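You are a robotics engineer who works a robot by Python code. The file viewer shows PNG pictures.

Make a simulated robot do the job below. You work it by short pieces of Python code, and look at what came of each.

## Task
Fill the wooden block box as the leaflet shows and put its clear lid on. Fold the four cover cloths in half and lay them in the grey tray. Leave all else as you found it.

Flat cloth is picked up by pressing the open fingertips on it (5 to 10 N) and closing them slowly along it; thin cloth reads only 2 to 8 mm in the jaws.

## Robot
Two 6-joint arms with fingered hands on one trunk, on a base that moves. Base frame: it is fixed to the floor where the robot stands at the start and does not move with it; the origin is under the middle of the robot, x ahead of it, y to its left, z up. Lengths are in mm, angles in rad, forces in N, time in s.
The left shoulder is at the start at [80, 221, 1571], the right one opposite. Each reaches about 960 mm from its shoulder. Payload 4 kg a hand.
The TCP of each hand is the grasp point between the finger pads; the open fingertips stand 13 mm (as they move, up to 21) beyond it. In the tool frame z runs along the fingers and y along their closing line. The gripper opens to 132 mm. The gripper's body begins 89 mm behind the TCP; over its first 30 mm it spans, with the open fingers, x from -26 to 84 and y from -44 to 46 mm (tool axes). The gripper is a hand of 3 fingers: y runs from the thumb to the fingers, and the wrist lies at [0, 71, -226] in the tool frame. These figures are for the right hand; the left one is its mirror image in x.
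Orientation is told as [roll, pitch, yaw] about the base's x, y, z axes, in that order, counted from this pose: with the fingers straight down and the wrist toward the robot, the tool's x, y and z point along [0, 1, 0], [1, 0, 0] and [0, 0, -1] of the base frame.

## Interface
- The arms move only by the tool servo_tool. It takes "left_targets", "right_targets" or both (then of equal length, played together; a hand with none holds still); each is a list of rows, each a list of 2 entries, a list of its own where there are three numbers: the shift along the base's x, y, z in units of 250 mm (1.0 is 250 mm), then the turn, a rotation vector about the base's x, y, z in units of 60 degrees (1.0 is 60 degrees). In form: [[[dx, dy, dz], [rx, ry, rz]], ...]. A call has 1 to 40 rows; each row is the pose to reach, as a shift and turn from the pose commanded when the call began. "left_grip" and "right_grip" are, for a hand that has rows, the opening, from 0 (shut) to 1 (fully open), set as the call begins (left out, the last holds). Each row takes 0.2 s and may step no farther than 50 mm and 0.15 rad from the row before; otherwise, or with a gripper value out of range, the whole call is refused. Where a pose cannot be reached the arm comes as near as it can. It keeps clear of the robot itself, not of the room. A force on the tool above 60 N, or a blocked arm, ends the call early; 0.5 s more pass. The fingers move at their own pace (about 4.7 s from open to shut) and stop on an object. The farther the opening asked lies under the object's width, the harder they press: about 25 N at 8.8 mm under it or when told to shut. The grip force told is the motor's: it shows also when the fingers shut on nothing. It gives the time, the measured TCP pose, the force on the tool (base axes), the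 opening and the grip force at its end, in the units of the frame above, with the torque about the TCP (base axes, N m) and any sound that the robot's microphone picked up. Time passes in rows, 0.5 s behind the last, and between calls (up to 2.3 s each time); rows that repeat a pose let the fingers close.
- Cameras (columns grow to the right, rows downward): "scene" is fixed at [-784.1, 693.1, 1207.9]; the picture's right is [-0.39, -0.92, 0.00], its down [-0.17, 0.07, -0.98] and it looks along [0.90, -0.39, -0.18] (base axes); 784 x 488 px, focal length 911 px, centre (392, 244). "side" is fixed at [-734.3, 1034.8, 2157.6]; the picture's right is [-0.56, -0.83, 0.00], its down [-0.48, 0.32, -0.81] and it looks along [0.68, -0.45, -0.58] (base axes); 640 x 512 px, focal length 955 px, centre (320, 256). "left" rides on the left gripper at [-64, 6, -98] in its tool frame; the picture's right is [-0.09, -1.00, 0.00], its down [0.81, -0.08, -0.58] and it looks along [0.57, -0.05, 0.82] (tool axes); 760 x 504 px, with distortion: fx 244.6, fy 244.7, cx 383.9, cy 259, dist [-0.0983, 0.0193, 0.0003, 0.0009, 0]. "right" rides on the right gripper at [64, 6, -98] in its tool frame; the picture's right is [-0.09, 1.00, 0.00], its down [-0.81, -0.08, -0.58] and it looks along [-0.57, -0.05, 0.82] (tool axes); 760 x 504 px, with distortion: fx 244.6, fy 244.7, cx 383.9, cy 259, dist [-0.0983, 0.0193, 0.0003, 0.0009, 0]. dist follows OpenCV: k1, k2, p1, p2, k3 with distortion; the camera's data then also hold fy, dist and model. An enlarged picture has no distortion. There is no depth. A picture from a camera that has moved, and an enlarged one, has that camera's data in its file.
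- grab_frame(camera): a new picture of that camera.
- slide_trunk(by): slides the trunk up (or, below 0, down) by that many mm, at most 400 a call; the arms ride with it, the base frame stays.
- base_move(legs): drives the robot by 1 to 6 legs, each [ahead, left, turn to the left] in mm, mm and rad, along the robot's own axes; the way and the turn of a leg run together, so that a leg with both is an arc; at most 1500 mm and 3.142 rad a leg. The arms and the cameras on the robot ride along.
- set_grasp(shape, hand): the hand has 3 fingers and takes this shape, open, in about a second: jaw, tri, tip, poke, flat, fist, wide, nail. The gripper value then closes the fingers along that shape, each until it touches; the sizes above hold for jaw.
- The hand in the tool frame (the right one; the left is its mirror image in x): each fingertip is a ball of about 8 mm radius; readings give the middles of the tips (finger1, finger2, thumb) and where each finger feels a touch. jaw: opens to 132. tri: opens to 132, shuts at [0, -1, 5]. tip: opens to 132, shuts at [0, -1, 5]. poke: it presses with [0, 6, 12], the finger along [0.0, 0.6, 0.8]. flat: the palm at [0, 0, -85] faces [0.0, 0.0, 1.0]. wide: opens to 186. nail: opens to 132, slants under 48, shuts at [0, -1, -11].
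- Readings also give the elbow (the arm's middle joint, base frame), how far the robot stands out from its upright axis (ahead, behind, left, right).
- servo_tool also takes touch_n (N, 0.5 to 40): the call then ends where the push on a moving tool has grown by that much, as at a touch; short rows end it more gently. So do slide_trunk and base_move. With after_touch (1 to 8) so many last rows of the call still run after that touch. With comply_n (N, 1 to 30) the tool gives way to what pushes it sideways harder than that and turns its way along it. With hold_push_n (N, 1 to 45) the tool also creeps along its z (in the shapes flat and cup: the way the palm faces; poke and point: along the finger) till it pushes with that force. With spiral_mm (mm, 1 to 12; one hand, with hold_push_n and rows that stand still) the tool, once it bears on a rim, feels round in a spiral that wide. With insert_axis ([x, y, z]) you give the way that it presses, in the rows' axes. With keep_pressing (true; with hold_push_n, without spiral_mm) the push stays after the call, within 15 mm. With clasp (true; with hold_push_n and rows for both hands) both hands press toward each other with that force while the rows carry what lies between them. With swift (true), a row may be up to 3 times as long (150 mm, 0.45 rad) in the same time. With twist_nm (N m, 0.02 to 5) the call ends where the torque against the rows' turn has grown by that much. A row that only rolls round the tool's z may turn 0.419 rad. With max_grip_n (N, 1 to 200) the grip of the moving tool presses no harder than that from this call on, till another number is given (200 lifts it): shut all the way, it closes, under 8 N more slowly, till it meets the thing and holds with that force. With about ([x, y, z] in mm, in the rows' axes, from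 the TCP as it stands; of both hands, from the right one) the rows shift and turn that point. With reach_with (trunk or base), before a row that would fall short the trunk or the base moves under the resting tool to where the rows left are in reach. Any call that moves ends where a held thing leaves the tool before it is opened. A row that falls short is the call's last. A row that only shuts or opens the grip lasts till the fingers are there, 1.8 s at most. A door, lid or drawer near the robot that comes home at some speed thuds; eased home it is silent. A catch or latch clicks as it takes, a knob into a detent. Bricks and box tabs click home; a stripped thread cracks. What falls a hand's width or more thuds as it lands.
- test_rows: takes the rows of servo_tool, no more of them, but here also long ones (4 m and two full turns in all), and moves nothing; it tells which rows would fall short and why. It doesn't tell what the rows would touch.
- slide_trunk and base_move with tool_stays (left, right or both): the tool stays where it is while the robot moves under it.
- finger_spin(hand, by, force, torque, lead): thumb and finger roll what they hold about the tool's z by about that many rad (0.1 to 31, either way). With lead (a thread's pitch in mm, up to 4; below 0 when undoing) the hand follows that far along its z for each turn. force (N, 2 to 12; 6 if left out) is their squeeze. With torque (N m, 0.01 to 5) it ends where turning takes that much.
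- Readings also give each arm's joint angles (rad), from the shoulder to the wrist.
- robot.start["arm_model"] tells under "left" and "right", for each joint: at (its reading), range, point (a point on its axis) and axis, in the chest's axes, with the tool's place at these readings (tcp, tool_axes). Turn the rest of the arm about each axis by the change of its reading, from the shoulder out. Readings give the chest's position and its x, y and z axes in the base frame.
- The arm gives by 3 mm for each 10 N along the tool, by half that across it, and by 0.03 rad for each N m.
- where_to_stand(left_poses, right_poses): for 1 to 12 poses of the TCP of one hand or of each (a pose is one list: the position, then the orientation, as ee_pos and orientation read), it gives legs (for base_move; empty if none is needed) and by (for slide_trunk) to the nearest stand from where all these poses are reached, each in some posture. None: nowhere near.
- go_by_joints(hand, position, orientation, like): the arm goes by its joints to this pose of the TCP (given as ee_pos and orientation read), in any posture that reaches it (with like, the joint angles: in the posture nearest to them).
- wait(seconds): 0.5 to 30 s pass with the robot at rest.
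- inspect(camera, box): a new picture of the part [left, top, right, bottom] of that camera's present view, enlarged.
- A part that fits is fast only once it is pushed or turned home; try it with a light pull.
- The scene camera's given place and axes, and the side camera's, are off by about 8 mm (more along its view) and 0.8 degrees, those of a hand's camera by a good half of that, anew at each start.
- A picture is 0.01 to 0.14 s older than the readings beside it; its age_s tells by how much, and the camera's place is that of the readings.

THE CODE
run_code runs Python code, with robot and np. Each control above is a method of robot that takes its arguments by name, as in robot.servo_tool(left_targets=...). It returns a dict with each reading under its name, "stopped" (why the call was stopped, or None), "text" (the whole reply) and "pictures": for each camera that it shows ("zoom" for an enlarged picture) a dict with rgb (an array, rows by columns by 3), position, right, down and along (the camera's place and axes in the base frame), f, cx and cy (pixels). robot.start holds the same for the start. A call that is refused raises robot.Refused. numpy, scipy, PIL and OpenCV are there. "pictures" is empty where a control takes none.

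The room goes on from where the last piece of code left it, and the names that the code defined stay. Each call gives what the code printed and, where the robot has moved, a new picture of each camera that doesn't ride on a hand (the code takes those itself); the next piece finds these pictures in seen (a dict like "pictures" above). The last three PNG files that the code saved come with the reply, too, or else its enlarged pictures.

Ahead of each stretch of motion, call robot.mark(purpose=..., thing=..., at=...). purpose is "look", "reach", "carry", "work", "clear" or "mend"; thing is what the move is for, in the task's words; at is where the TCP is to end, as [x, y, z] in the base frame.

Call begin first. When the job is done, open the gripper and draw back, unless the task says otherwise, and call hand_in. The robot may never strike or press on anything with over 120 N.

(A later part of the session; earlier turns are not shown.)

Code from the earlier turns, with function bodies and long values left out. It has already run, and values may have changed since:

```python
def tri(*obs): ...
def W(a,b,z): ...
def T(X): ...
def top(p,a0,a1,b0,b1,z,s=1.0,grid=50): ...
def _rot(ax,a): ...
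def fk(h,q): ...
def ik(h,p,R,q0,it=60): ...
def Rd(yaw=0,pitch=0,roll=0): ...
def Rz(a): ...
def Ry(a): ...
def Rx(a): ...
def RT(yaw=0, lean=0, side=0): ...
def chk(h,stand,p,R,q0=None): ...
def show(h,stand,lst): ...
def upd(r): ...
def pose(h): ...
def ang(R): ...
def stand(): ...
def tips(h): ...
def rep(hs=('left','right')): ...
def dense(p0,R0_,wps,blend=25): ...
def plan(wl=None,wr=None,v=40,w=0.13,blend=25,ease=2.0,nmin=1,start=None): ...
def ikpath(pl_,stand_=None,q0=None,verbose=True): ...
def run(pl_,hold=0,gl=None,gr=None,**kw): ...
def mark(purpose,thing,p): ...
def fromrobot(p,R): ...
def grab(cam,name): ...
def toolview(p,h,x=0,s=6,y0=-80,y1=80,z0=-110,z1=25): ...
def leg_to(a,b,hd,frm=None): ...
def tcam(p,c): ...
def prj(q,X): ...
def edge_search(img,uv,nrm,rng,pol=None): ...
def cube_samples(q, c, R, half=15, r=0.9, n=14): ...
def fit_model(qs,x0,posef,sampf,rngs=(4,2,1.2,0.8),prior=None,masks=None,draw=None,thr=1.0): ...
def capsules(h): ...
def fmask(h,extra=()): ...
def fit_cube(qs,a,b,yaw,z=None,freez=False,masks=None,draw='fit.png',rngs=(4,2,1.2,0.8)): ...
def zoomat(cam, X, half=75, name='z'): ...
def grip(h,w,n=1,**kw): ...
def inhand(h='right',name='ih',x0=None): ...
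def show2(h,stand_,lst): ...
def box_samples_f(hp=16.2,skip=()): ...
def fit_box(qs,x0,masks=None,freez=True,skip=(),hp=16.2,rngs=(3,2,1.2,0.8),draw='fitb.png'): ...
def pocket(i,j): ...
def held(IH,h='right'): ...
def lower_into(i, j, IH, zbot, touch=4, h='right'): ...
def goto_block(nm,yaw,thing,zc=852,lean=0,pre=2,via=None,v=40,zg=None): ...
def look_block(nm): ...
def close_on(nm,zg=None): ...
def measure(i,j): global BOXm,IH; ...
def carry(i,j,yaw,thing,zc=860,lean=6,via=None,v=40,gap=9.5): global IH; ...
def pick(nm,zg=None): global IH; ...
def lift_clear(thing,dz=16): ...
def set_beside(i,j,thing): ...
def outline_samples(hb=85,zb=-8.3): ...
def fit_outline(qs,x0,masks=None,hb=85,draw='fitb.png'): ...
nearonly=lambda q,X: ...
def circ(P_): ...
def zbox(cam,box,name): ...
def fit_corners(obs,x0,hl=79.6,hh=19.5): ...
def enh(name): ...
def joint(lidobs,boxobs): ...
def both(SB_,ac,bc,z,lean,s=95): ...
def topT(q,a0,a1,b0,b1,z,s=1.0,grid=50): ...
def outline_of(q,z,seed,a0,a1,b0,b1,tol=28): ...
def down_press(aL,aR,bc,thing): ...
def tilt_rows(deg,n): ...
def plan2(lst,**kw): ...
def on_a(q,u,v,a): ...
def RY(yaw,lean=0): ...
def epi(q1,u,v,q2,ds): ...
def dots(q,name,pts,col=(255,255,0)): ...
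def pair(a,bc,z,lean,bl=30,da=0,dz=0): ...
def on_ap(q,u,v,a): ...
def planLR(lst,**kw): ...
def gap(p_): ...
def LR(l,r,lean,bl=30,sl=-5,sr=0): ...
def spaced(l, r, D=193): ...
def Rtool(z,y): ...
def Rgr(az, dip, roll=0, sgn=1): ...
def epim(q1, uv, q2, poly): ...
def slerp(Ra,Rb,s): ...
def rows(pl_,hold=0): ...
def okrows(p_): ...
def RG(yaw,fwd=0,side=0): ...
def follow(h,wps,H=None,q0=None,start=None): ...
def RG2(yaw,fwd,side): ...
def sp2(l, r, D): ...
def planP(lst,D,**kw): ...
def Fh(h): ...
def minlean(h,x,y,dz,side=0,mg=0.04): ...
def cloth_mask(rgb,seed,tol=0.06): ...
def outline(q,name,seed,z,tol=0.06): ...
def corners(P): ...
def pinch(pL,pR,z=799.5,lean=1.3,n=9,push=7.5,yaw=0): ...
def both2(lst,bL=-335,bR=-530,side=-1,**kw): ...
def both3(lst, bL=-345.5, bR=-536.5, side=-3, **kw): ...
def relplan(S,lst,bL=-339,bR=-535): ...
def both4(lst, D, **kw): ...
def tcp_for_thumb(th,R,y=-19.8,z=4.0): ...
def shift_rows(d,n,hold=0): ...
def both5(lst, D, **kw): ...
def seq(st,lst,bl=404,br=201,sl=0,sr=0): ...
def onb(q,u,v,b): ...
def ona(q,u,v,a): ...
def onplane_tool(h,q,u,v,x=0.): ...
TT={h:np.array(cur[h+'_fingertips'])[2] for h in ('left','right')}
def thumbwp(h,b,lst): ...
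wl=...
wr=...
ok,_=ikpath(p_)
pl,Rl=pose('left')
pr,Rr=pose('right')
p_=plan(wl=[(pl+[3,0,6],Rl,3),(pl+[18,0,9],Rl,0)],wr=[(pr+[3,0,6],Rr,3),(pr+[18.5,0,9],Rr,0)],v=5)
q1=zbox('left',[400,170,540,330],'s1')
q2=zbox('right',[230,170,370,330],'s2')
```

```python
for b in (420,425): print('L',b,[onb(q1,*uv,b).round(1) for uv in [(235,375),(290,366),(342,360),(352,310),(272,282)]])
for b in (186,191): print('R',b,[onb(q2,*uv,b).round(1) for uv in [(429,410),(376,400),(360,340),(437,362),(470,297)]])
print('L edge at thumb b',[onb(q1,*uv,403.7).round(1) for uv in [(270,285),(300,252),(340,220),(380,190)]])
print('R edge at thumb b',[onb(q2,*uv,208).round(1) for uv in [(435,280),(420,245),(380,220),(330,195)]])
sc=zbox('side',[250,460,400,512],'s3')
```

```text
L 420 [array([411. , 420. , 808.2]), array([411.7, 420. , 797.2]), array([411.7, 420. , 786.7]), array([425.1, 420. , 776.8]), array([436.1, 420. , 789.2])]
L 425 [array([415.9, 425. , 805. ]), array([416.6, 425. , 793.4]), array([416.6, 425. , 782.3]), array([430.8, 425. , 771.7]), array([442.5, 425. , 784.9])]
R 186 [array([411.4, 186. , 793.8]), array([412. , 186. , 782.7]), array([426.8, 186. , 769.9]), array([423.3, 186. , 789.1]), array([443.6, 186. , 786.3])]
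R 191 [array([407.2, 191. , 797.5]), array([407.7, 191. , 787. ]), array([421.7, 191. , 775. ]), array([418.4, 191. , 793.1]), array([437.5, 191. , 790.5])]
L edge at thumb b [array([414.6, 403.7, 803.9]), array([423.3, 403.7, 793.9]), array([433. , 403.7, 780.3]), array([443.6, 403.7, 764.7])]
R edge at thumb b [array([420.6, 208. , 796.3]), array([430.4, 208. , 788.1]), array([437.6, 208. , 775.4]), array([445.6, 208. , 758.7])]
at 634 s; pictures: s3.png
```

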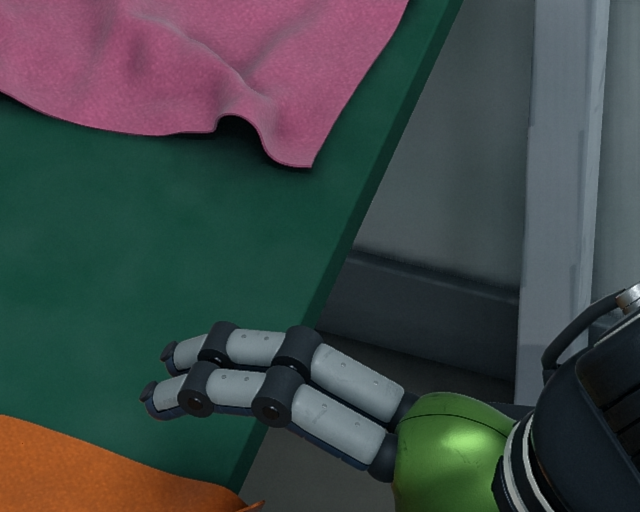

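```python
mark('mend','orange cover cloth',(425,402,828))
wl=thumbwp('left',402.5,[(403,768,76,5),(404,738,76,8),(425,730,76,5),(438,732,76,2),(438,740,76,2),(428,747,76,3),(419,756,76,3),(417.5,777,76,0)])
wr=thumbwp('right',208.5,[(402,768,76,5),(402,742,76,8),(422,734,76,5),(435,736,76,2),(435,745,76,2),(426,749,76,3),(418,757,76,3),(416.5,777,76,0)])
p_=plan(wl=wl,wr=wr,v=8,w=0.07)
ok,_=ikpath(p_)
print([tuple((p+R@TT['left']).round()[[0,2]]) for p,R in p_['left']])
if ok:
    run(p_); rep(); print(tips('left').round(1),tips('right').round(1))
    q1=zbox('left',[400,170,580,370],'s1'); q2=zbox('right',[190,170,370,370],'s2'); enh('s1'); enh('s2')
```

```text
left 19 rows; max err 0.0 min marg 0.79 maxdq 0.05 min b of arm 402 end q [-0.71 -0.36  1.43 -0.65 -0.68  1.14] 
right 19 rows; max err 0.0 min marg 0.80 maxdq 0.05 min b of arm 18 end q [-0.72 -0.35  1.42 -0.65 -0.69  1.15] 
[(np.float64(414.0), np.float64(778.0)), (np.float64(409.0), np.float64(774.0)), (np.float64(404.0), np.float64(768.0)), (np.float64(403.0), np.float64(761.0)), (np.float64(404.0), np.float64(753.0)), (np.float64(404.0), np.float64(745.0)), (np.float64(407.0), np.float64(738.0)), (np.float64(414.0), np.float64(734.0)), (np.float64(421.0), np.float64(731.0)), (np.float64(429.0), np.float64(731.0)), (np.float64(437.0), np.float64(732.0)), (np.float64(438.0), np.float64(738.0)), (np.float64(433.0), np.float64(744.0)), (np.float64(427.0), np.float64(748.0)), (np.float64(421.0), np.float64(754.0)), (np.float64(419.0), np.float64(761.0)), (np.float64(418.0), np.float64(769.0)), (np.float64(418.0), np.float64(775.0)), (np.float64(418.0), np.float64(777.0))]
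t 638.5 stopped None stand [  -2.3  304.2   -0.  1510.9]
  left [424.6 402.3 828. ] ypr [-1.62 75.97 -1.64] w 85.3 g 0.0 F [-0.24 -3.9  -1.1 ] M [ 0.09 -0.13  0.62] tips [[-11.6, 50.0, 5.1], [12.3, 50.9, 5.5], [-0.1, -50.8, 4.3]]
  right [425.1 209.3 827.2] ypr [ 0.95 75.92  0.9 ] w 84.2 g 0.1 F [ 3.13  5.15 -1.6 ] M [-0.35 -0.06 -0.8 ] tips [[11.6, 50.1, 4.7], [-12.0, 50.7, 5.1], [-0.3, -50.8, 3.9]]
[[441.6 390.6 875.3]
 [442.4 414.5 876. ]
 [416.5 402.2 777.7]] [[441.8 221.  874.6]
 [442.4 197.4 875.1]
 [416.5 208.9 777. ]]
at 639 s; pictures: scene, side, s1.png, s2.png
```

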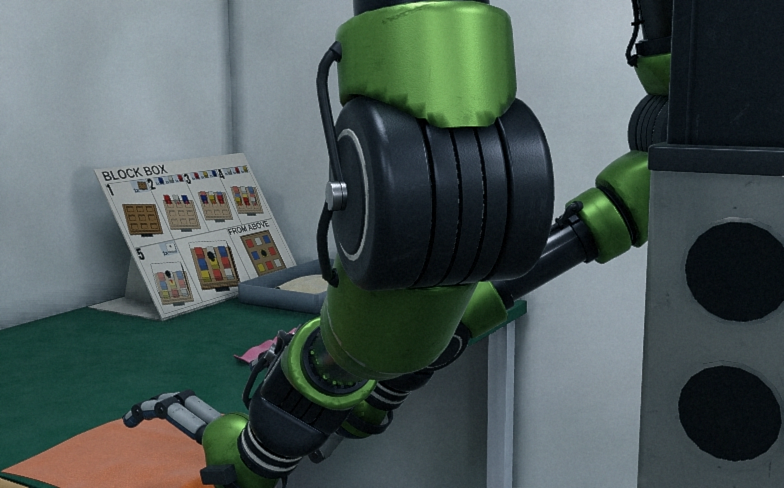

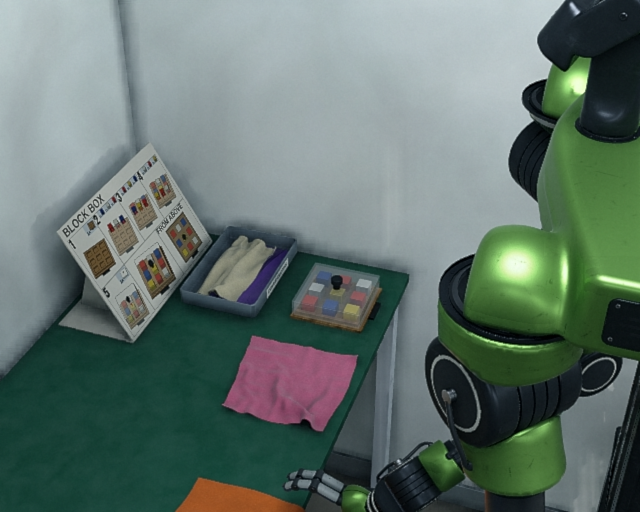

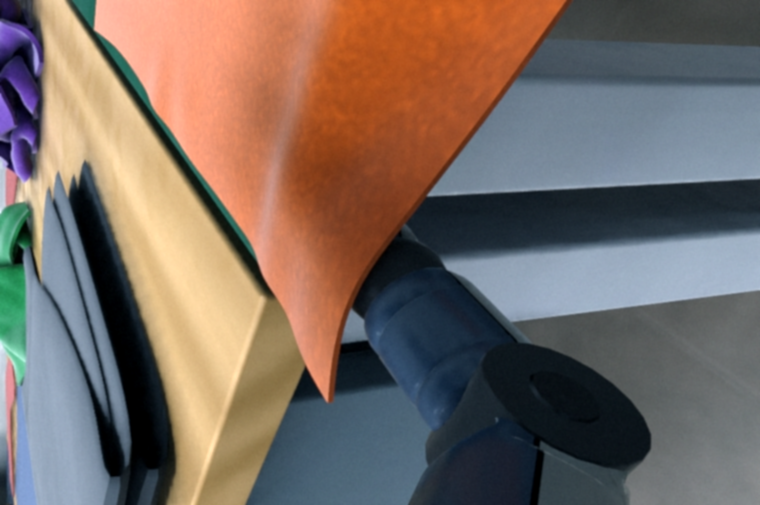

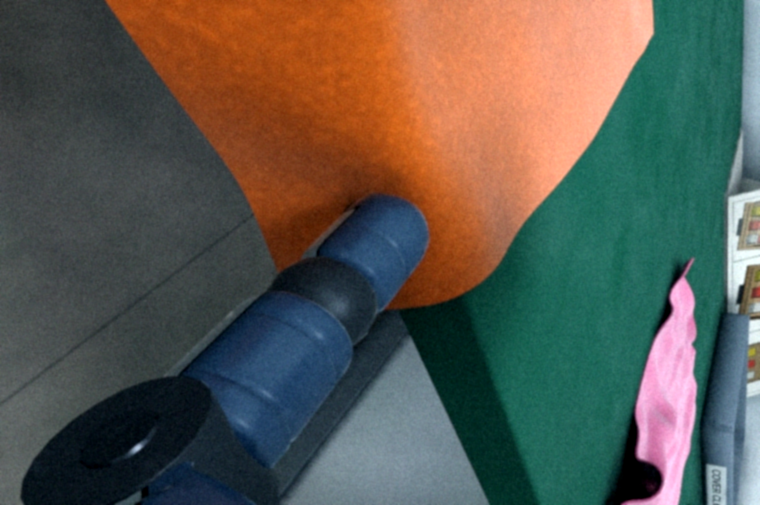

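```python
print([onb(q2,*uv,b).round() for uv,b in [((275,265),209),((275,265),215),((245,195),225),((400,308),187),((470,288),187)]])
mark('mend','orange cover cloth',(425,208,827))
pl,Rl=pose('left')
wr=thumbwp('right',208.5,[(402,770,76,6),(401,732,76,8),(420,722,76,6),(438,724,76,3),(438,742,76,2),(428,748,76,3),(418.5,757,76,3),(416.5,777,76,0)])
p_=plan(wr=wr,v=9,w=0.07); n=len(p_['right'])
p_['left']=[(pl-Rl[:,1]*min(42,2.8*(i+1)),Rl) for i in range(n)]
ok,_=ikpath(p_)
if ok:
    run(p_,gl=0,max_grip_n=20); rep(); print(tips('left').round(1),tips('right').round(1))
    q1=zbox('left',[300,150,500,350],'s1'); q2=zbox('right',[190,170,370,370],'s2'); enh('s1'); enh('s2')
```

```text
[array([403., 209., 758.]), array([397., 215., 767.]), array([404., 225., 758.]), array([415., 187., 771.]), array([424., 187., 785.])]
right 19 rows; max err 0.0 min marg 0.80 maxdq 0.05 min b of arm 17 end q [-0.72 -0.35  1.42 -0.65 -0.69  1.15] 
left 19 rows; max err 0.0 min marg 0.80 maxdq 0.01 min b of arm 403 end q [-0.74 -0.3   1.24 -0.77 -0.59  1.31] 
t 642.9 stopped None stand [  -2.3  304.2   -0.  1510.9]
  left [414.7 402.2 787.8] ypr [-1.64 76.08 -1.66] w 0.0 g 19.8 F [-0.35 -4.57  0.1 ] M [ 0.09 -0.06  0.63] tips [[-12.3, 4.2, 4.6], [11.7, 4.2, 5.6], [-0.2, -5.7, 3.9]]
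  right [424.8 208.  827.5] ypr [ 0.95 75.92  0.9 ] w 84.5 g 0.1 F [ 3.44  5.41 -1.7 ] M [-0.37 -0.04 -0.84] tips [[11.6, 50.1, 4.7], [-12.0, 50.7, 5.1], [-0.3, -50.8, 3.9]]
[[420.1 389.9 790.8]
 [421.2 413.9 790.5]
 [417.1 402.  781.3]] [[441.5 219.7 874.9]
 [442.1 196.1 875.4]
 [416.2 207.6 777.3]]
at 643 s; pictures: scene, side, s1.png, s2.png
```

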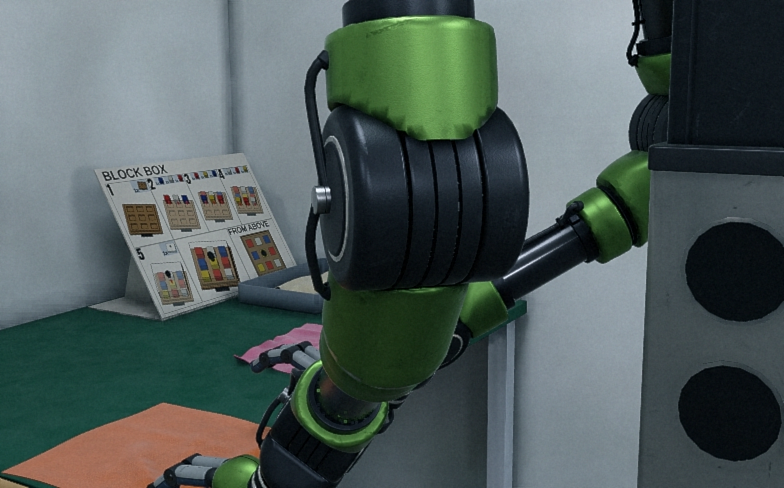

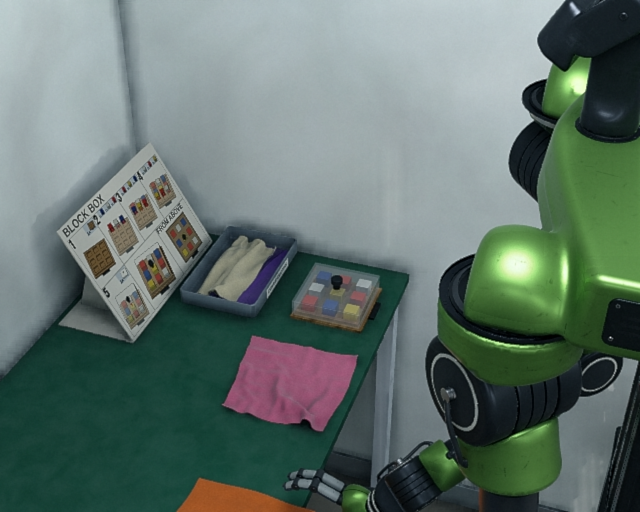

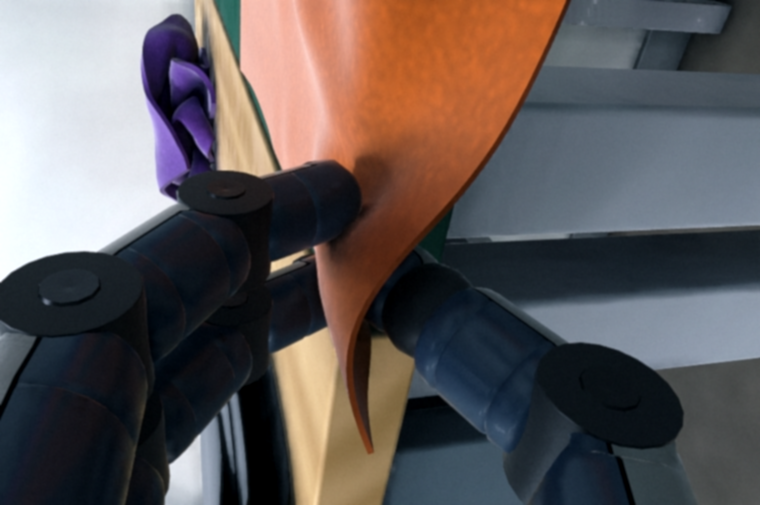

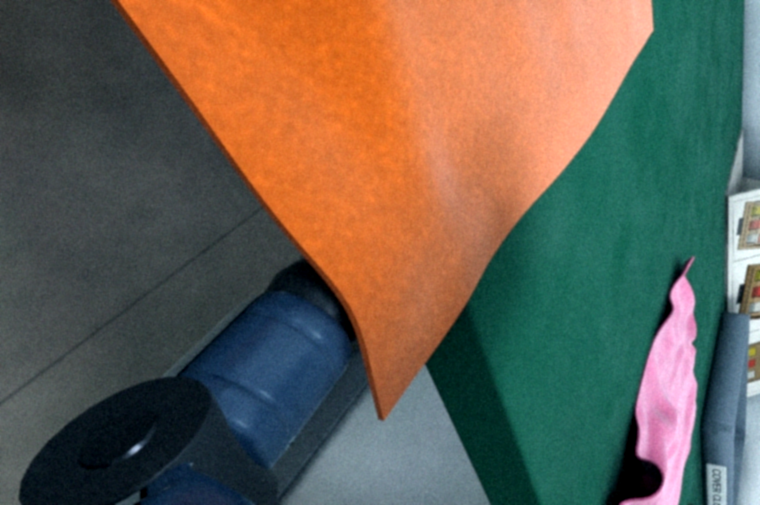

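```python
mark('reach','orange cover cloth',(415,208,787))
pr,Rr=pose('right')
p_={'right':[(pr-Rr[:,1]*min(41.5,2.8*(i+1)),Rr) for i in range(17)]}
run(p_,gr=0,max_grip_n=20); rep(); print(tips('left').round(1),tips('right').round(1))
q1=zbox('left',[300,100,500,350],'s1'); q2=zbox('right',[270,100,470,350],'s2'); enh('s1'); enh('s2')
```

```text
t 646.7 stopped None stand [  -2.3  304.2   -0.  1510.9]
  left [414.8 402.3 787.7] ypr [-1.64 76.08 -1.66] w 0.0 g 20.3 F [-0.43 -5.01 -0.2 ] M [ 0.09 -0.1   0.63] tips [[-12.3, 4.2, 4.6], [11.7, 4.2, 5.6], [-0.2, -5.7, 3.9]]
  right [414.7 208.1 787.4] ypr [ 0.97 75.92  0.88] w 0.0 g 19.6 F [ 3.23  6.31 -1.  ] M [-0.36 -0.01 -0.8 ] tips [[11.6, 3.4, 4.6], [-12.3, 5.8, 6.9], [0.0, -5.3, 4.2]]
[[420.1 389.9 790.7]
 [421.3 413.9 790.4]
 [417.2 402.  781.2]] [[420.  219.8 789.6]
 [422.9 195.9 791.4]
 [417.5 208.1 781.2]]
at 647 s; pictures: scene, side, s1.png, s2.png
```

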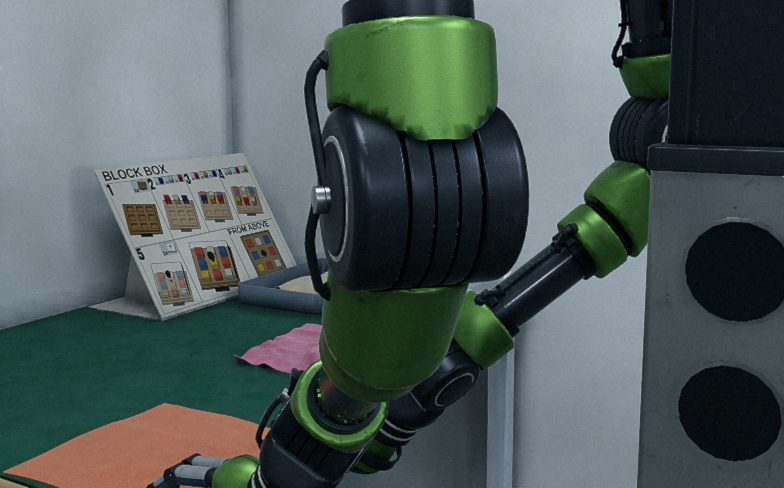

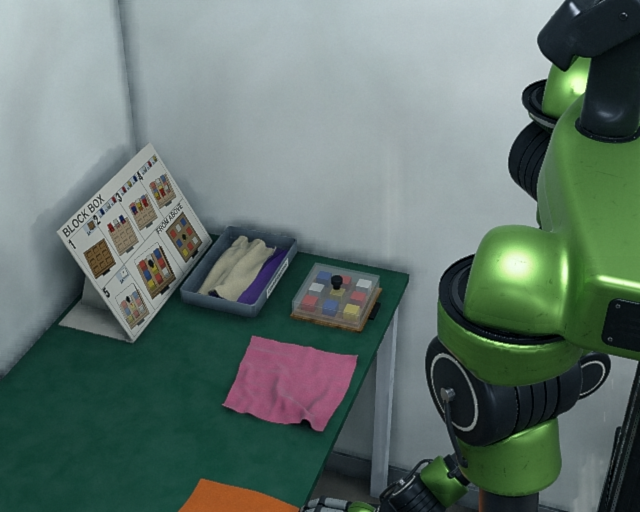

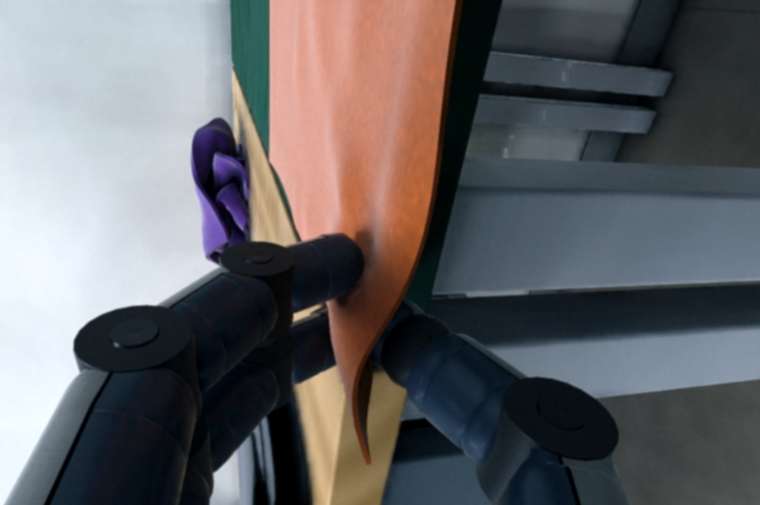

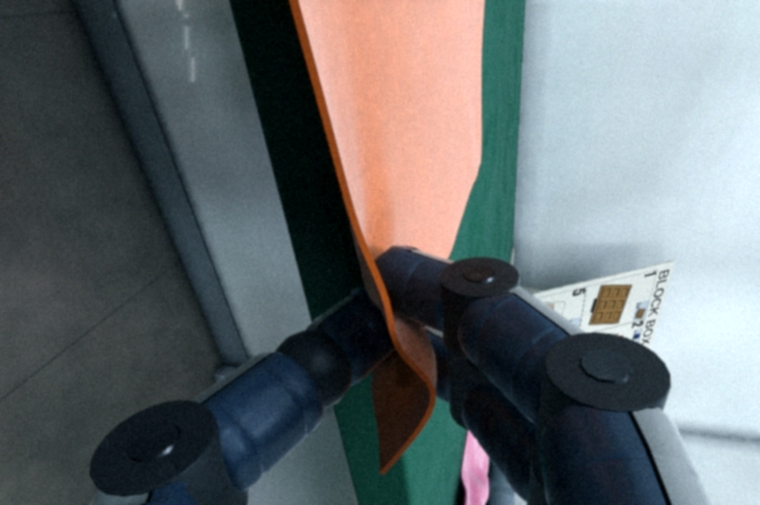

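```python
a0,b0,_,H0=stand(); D=193.2
lst=[(420,208.6,815,72,0,10),(445,208.6,900,60,0,30),(445,208.6,1000,50,0,30),(420,190,1062,50,-1,25),(a0+378,b0-294.5,1068,50,-7,0)]
p_=both4(lst,D,v=24,w=0.09); ok,Q=ikpath(p_); gap(p_)
t=robot.test_rows(**rows(p_)); print(t['text'][:600])
# lay
st={h:(p_[h][-1][0]-[a0,b0,0]+[375,-242,0],p_[h][-1][1]) for h in p_}
lay=[(745,-536.5,1060,49,-7,10),(745,-536.5,1024,44,-7,5),(790,-536.5,1003,38,-7,10),(870,-536.5,915,24,-7,15),(868,-536.5,880,20,-7,10),(820,-536.5,862,22,-7,15),(778,-536.5,822,28,-7,0)]
p2=both4(lay,D,v=20,start=st); ikpath(p2,(375,-242,0,H0),Q)
```

```text
left 22 rows; max err 0.0 min marg 0.11 maxdq 0.18 min b of arm 219 end q [-1.05 -0.04  2.11 -0.09 -1.88  1.03] 
right 22 rows; max err 0.0 min marg 0.08 maxdq 0.18 min b of arm 24 end q [ 0.28 -0.52  2.49 -0.07 -1.77 -0.31] 
gap [194. 193. 193. 193. 193. 193. 193. 193. 193. 193. 193. 193. 193. 193. 193. 193. 193. 193. 193. 193. 193. 193.]
right hand would fall short: row 21, 22 (row 21: the arm would meet the robot's body; short by 3.0 mm and 0.0 rad; the last pose is in reach with the trunk moved by 50.0 mm; with reach_with the robot looks for a place from which the rows are in reach)
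left fingertips at the last pose, as now bent (base frame): [[197.0, 379.0, 1069.0], [183.0, 399.0, 1065.0], [185.0, 384.0, 1061.0]]
right fingertips at the last pose, as now bent (base frame): [[296.0, 242.0, 1065.0], [312.0, 225.0, 1069.0], [298.0, 228.0, 1061.0]]
left 20 rows; max err 0.0 min marg 0.13 maxdq 0.11 min b of arm -327 end q [-0.81  0.09  1.33  0.24 -1.48  0.77] 
right 20 rows; max err 0.0 min marg 0.03 maxdq 0.10 min b of arm -521 end q [ 0.16 -0.24  1.67 -0.15 -1.62 -0.14]
at 647 s; pictures: scene, side
```

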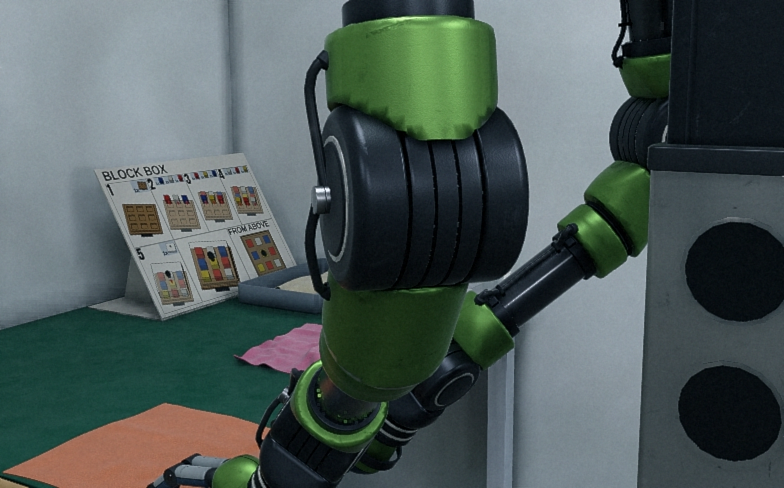

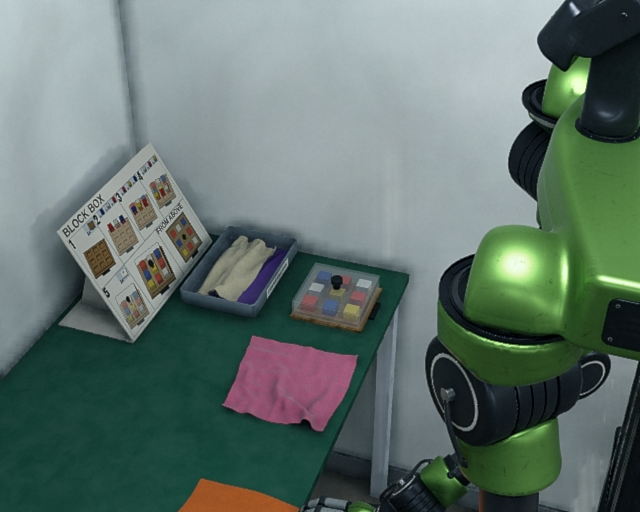

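```python
lst=[(420,208.6,815,72,0,10),(445,208.6,900,60,0,30),(445,208.6,1000,50,0,30),(425,190,1060,48,-1,25),(a0+402,b0-294.5,1066,48,-7,0)]
p_=both4(lst,D,v=24,w=0.09); ok,Q=ikpath(p_)
t=robot.test_rows(**rows(p_)); print(t['text'][:300])
st={h:(p_[h][-1][0]-[a0,b0,0]+[346,-242,0],p_[h][-1][1]) for h in p_}
p2=both4(lay,D,v=20,start=st); ikpath(p2,(346,-242,0,H0),Q)
# test the lay rows, shifted to the present stand
sh=np.array([a0-346,b0+242,0]); p3={h:p_[h][3::4]+[p_[h][-1]]+[(p+sh,R) for p,R in p2[h]] for h in p_}
print(robot.test_rows(**rows(p3))['text'][:400])
```

```text
left 22 rows; max err 0.0 min marg 0.08 maxdq 0.17 min b of arm 219 end q [-0.98  0.01  2.06 -0.05 -1.89  0.97] 
right 22 rows; max err 0.0 min marg 0.09 maxdq 0.17 min b of arm 24 end q [ 0.24 -0.42  2.44 -0.09 -1.86 -0.28] 
every row is in reach
left fingertips at the last pose, as now bent (base frame): [[216.0, 393.0, 1067.0], [203.0, 413.0, 1063.0], [204.0, 398.0, 1059.0]]
right fingertips at the last pose, as now bent (base frame): [[315.0, 256.0, 1063.0], [332.0, 239.0, 1066.0], [317.0, 242.0, 1059.0]]
left 20 rows; max err 0.0 min marg 0.14 maxdq 0.12 min b of arm -327 end q [-0.76  0.15  1.25  0.23 -1.48  0.72] 
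right 20 rows; max err 0.0 min marg 0.03 maxdq 0.10 min b of arm -520 end q [ 0.15 -0.16  1.6  -0.15 -1.63 -0.13] 
every row is in reach
left fingertips at the last pose, as now bent (base frame): [[240.0, 411.0, 821.0], [226.0, 430.0, 817.0], [226.0, 415.0, 816.0]]
right fingertips at the last pose, as now bent (base frame): [[339.0, 273.0, 817.0], [356.0, 255.0, 820.0], [340.0, 258.0, 816.0]]
at 647 s; pictures: scene, side
```

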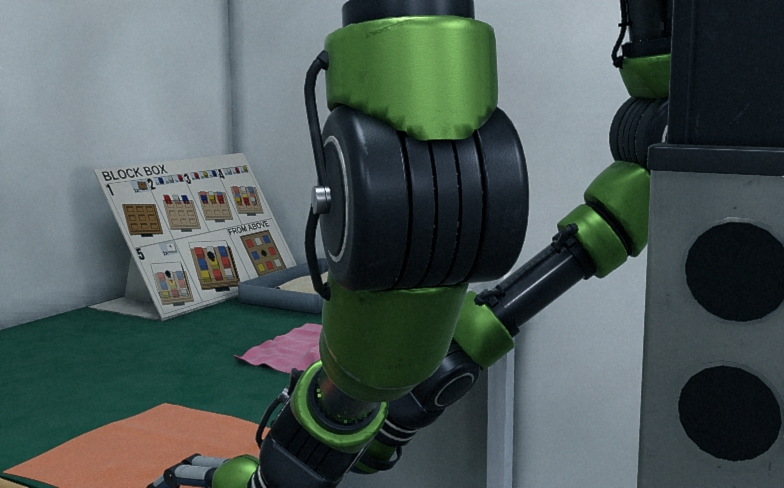

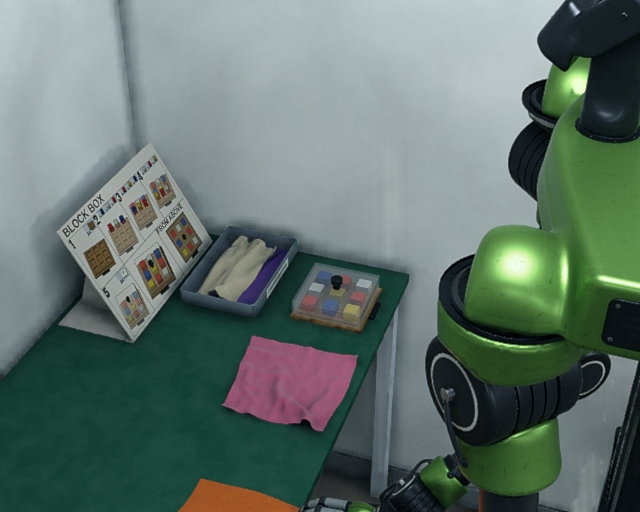

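```python
D=192.3
mark('carry','orange cover cloth',(a0+402,b0-198,1066))
p_=both4(lst,D,v=24,w=0.09)
run(p_); rep()
q1=tcam(grab('left','s1'),'left'); q2=tcam(grab('right','s2'),'right')
```

```text
t 652.6 stopped None stand [  -2.3  304.2   -0.  1510.9]
  left [ 400.2  202.  1066.2] ypr [ 0.41 48.23 -6.26] w 0.0 g 20.1 F [-0.52 -2.59 -0.3 ] M [ 0.19 -0.08  0.28] tips [[-12.3, 3.4, 6.3], [11.7, 4.2, 5.6], [-0.8, -4.1, 4.4]]
  right [ 400.3    9.7 1065.3] ypr [-0.54 47.92 -7.35] w 0.0 g 19.5 F [ 1.7   4.21 -1.2 ] M [-0.52  0.1  -0.44] tips [[11.6, 3.4, 4.6], [-12.3, 4.4, 6.9], [0.1, -4.7, 4.1]]
at 653 s; pictures: scene, side, s1.png, s2.png
```

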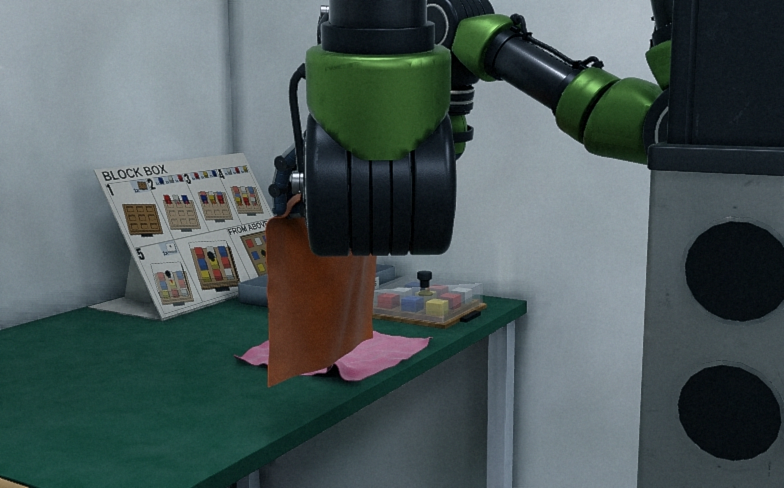

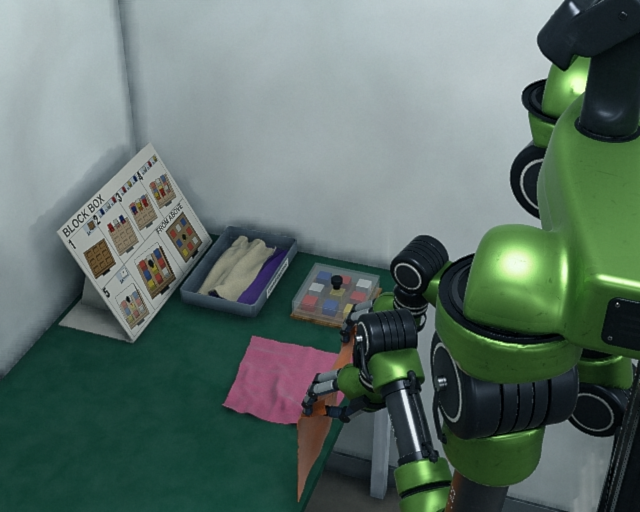

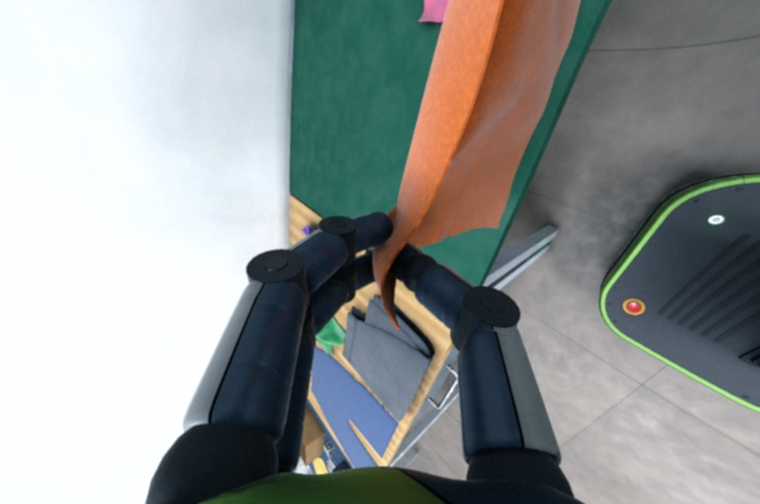

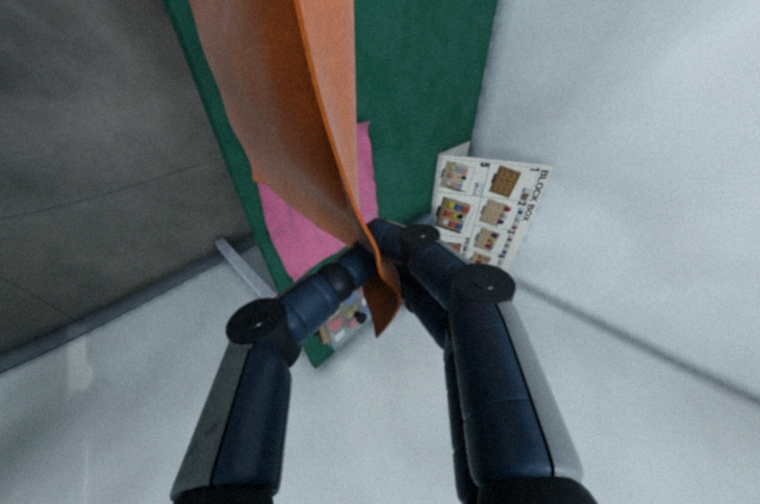

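```python
sc=tcam(seen['scene'],'scene'); sd=tcam(seen['side'],'side')
A=tri((sc,268,387),(sd,299,501),(q1,498,228)); B=tri((sc,372,337),(q2,254,180)); print(A,B)
if min(A[0][2],B[0][2])>829:
    mark('carry','orange cover cloth',(748,-440,1066))
    upd(robot.base_move(legs=[leg_to(346,-242,0)])); rep()
    q1=tcam(grab('left','s1'),'left'); q2=tcam(grab('right','s2'),'right'); q3=zbox('side',[160,170,330,330],'s3')
```

```text
(array([418.84, 229.58, 857.78]), [1.3, 0.4, 1.0]) (array([429.46, -14.  , 854.29]), [2.0, 2.0])
t 657.0 stopped None stand [ 339.3 -242.1   -0.2 1510.9]
  left [ 744.8 -346.9 1065.9] ypr [ 0.07 48.21 -6.52] w 0.0 g 20.7 F [-0.54 -2.95 -0.6 ] M [ 0.23 -0.09  0.31] tips [[-12.3, 3.4, 6.3], [11.7, 4.2, 5.6], [-0.8, -4.1, 4.4]]
  right [ 744.6 -539.3 1066. ] ypr [-0.8  48.01 -7.56] w 0.0 g 19.8 F [ 1.65  3.62 -1.5 ] M [-0.46  0.07 -0.39] tips [[11.6, 3.4, 4.6], [-12.3, 4.4, 6.9], [0.1, -4.7, 4.1]]
at 658 s; pictures: scene, side, s1.png, s2.png, s3.png
```

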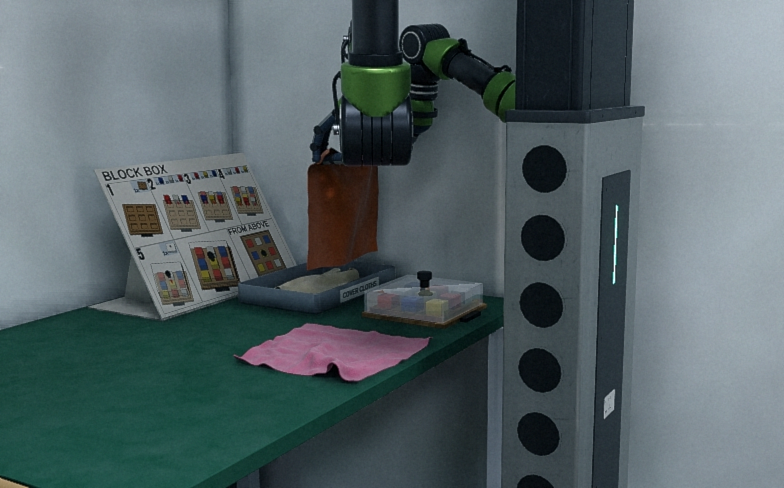

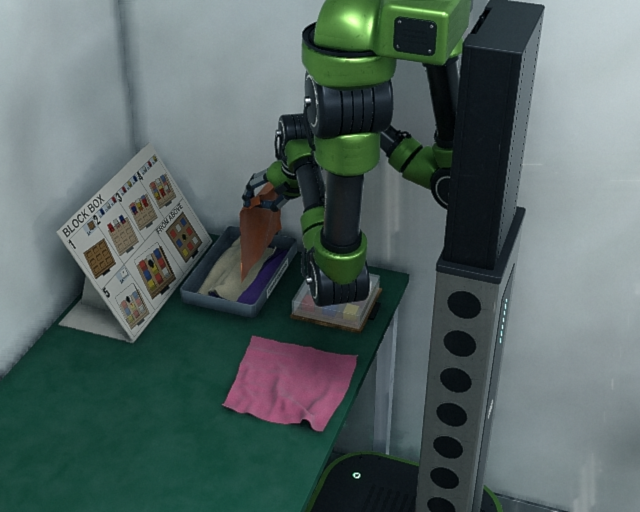

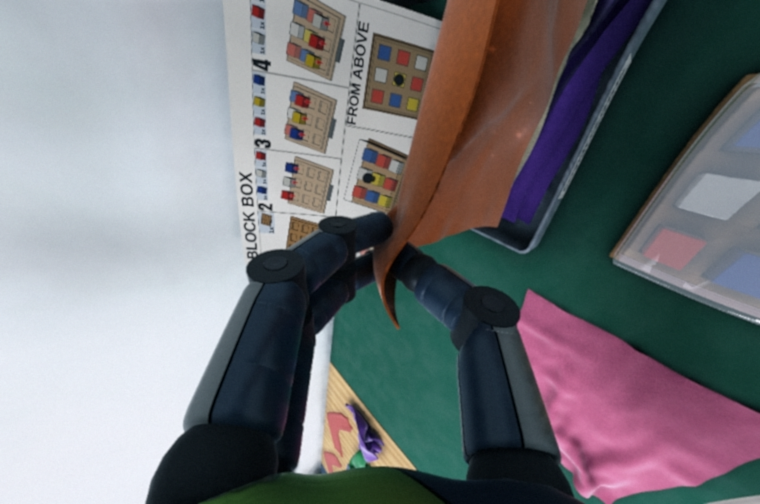

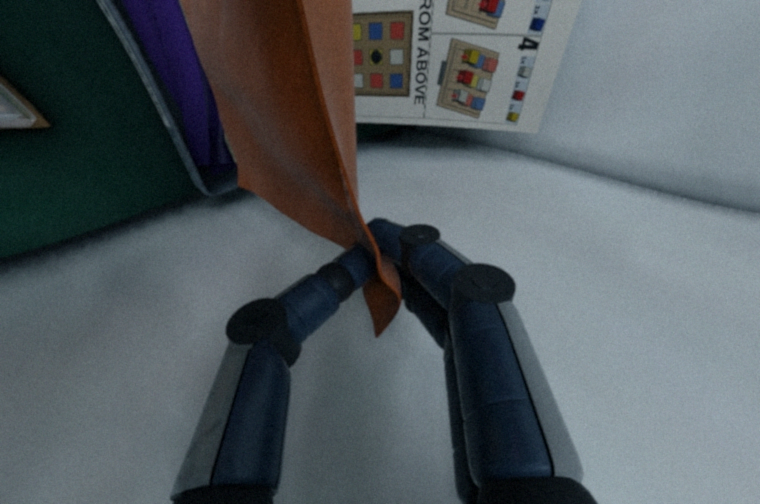

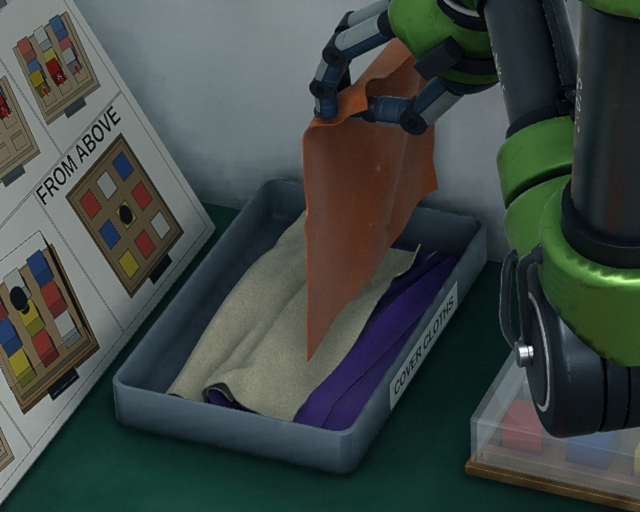

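```python
sc=zbox('scene',[260,140,420,310],'s1'); sd=zbox('side',[200,180,310,300],'s2'); q2=tcam(grab('right','s4'),'right'); q1=tcam(grab('left','s5'),'left')
sc=zbox('scene',[260,140,420,310],'s1'); sd=zbox('side',[200,180,310,300],'s2');  q2=zbox('right',[150,0,450,350],'s3')
```

```text
at 659 s; pictures: s1.png, s2.png, s3.png
```

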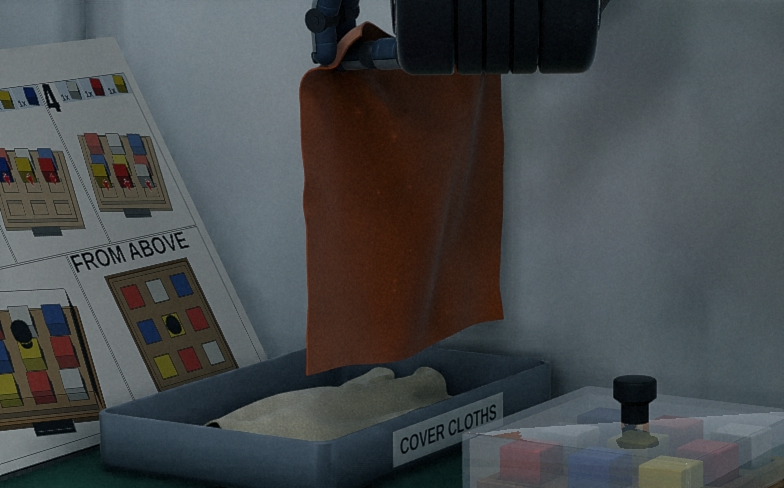

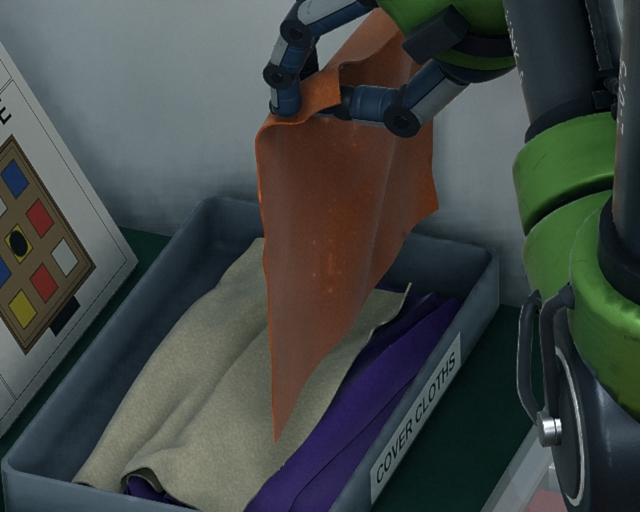

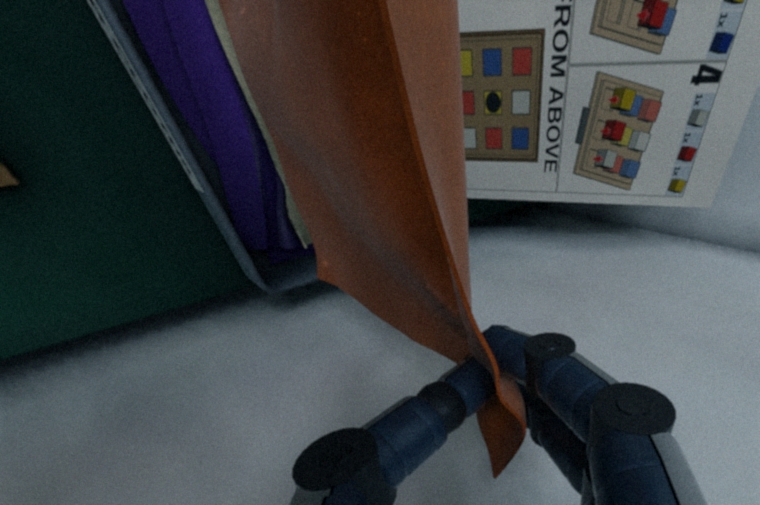

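```python
print(tri((sc,307,375),(sd,276,443))); print(tri((sc,503,318),(sd,437,207),(q2,319,277)))
q1=tcam(grab('left','s1'),'left'); q2=tcam(grab('right','s2'),'right'); sc=zbox('scene',[260,140,420,310],'s3')
```

```text
(array([ 759.21, -319.08,  857.24]), [0.1, 0.1])
(array([ 762.97, -565.39,  853.3 ]), [0.3, 1.5, 1.3])
at 659 s; pictures: s1.png, s2.png, s3.png
```

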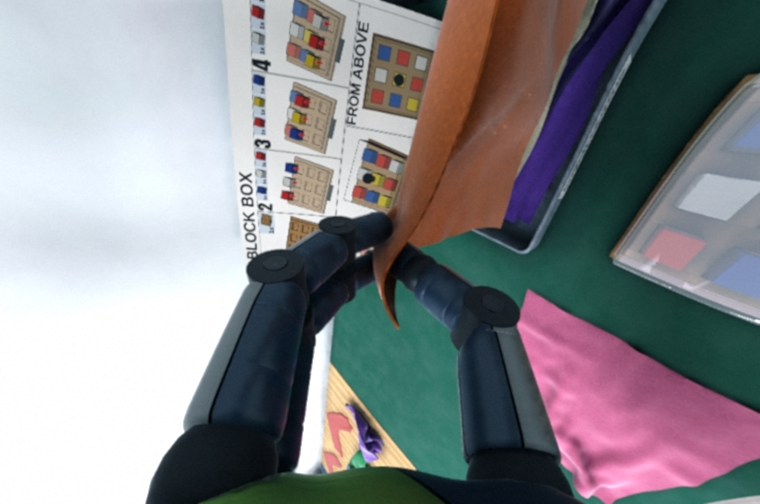

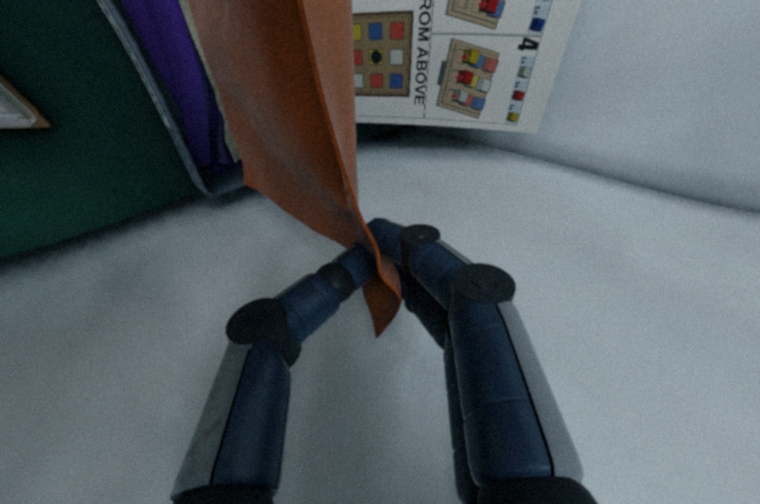

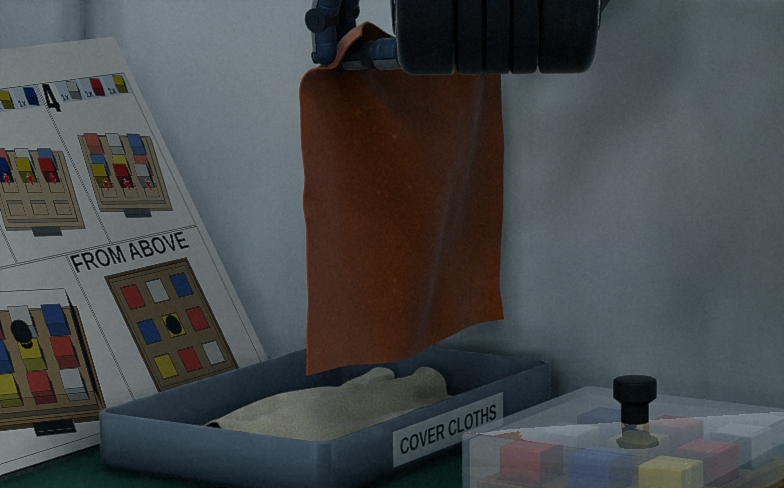

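```python
mark('carry','orange cover cloth',(868,-441,917))
D=192.0; bR=-537.5
lay1=[(748,bR,1030,45,-7,10),(749,bR,1009,43,-7,4),(762,bR,999,41,-7,6),(798,bR,982,37,-7,12),(868,bR,917,27,-7,0)]
p_=both4(lay1,D,v=13); ok,Q=ikpath(p_); t=robot.test_rows(**rows(p_))['text']; print(t[:100])
if ok and t.startswith('every'):
    run(p_); rep()
    q1=zbox('side',[172,200,302,319],'s1'); q2=tcam(grab('left','s2'),'left'); q3=tcam(grab('right','s3'),'right')
```

```text
left 19 rows; max err 0.0 min marg 0.12 maxdq 0.07 min b of arm -331 end q [-0.62  0.34  1.28  0.23 -1.73  0.64] 
right 19 rows; max err 0.0 min marg 0.08 maxdq 0.06 min b of arm -522 end q [ 0.11  0.08  1.62 -0.15 -1.91 -0.13] 
every row is in reach
left fingertips at the last pose, as now bent (base frame): [[918.0, 225.0, 91
t 663.1 stopped None stand [ 339.3 -242.1   -0.2 1510.9]
  left [ 868.3 -346.2  917. ] ypr [ 0.2  27.24 -7.05] w 0.0 g 19.7 F [-0.59 -0.81  0.2 ] M [ 0.05 -0.09  0.07] tips [[-12.3, 3.4, 6.3], [11.7, 4.2, 5.6], [-0.8, -4.1, 4.4]]
  right [ 868.3 -537.8  916.7] ypr [ 0.13 27.16 -6.88] w 0.0 g 20.2 F [ 0.68  2.47 -0.6 ] M [-0.4   0.07 -0.15] tips [[12.0, 3.0, 6.3], [-12.3, 4.4, 6.9], [-0.4, -3.5, 3.4]]
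at 663 s; pictures: scene, side, s1.png, s2.png, s3.png
```

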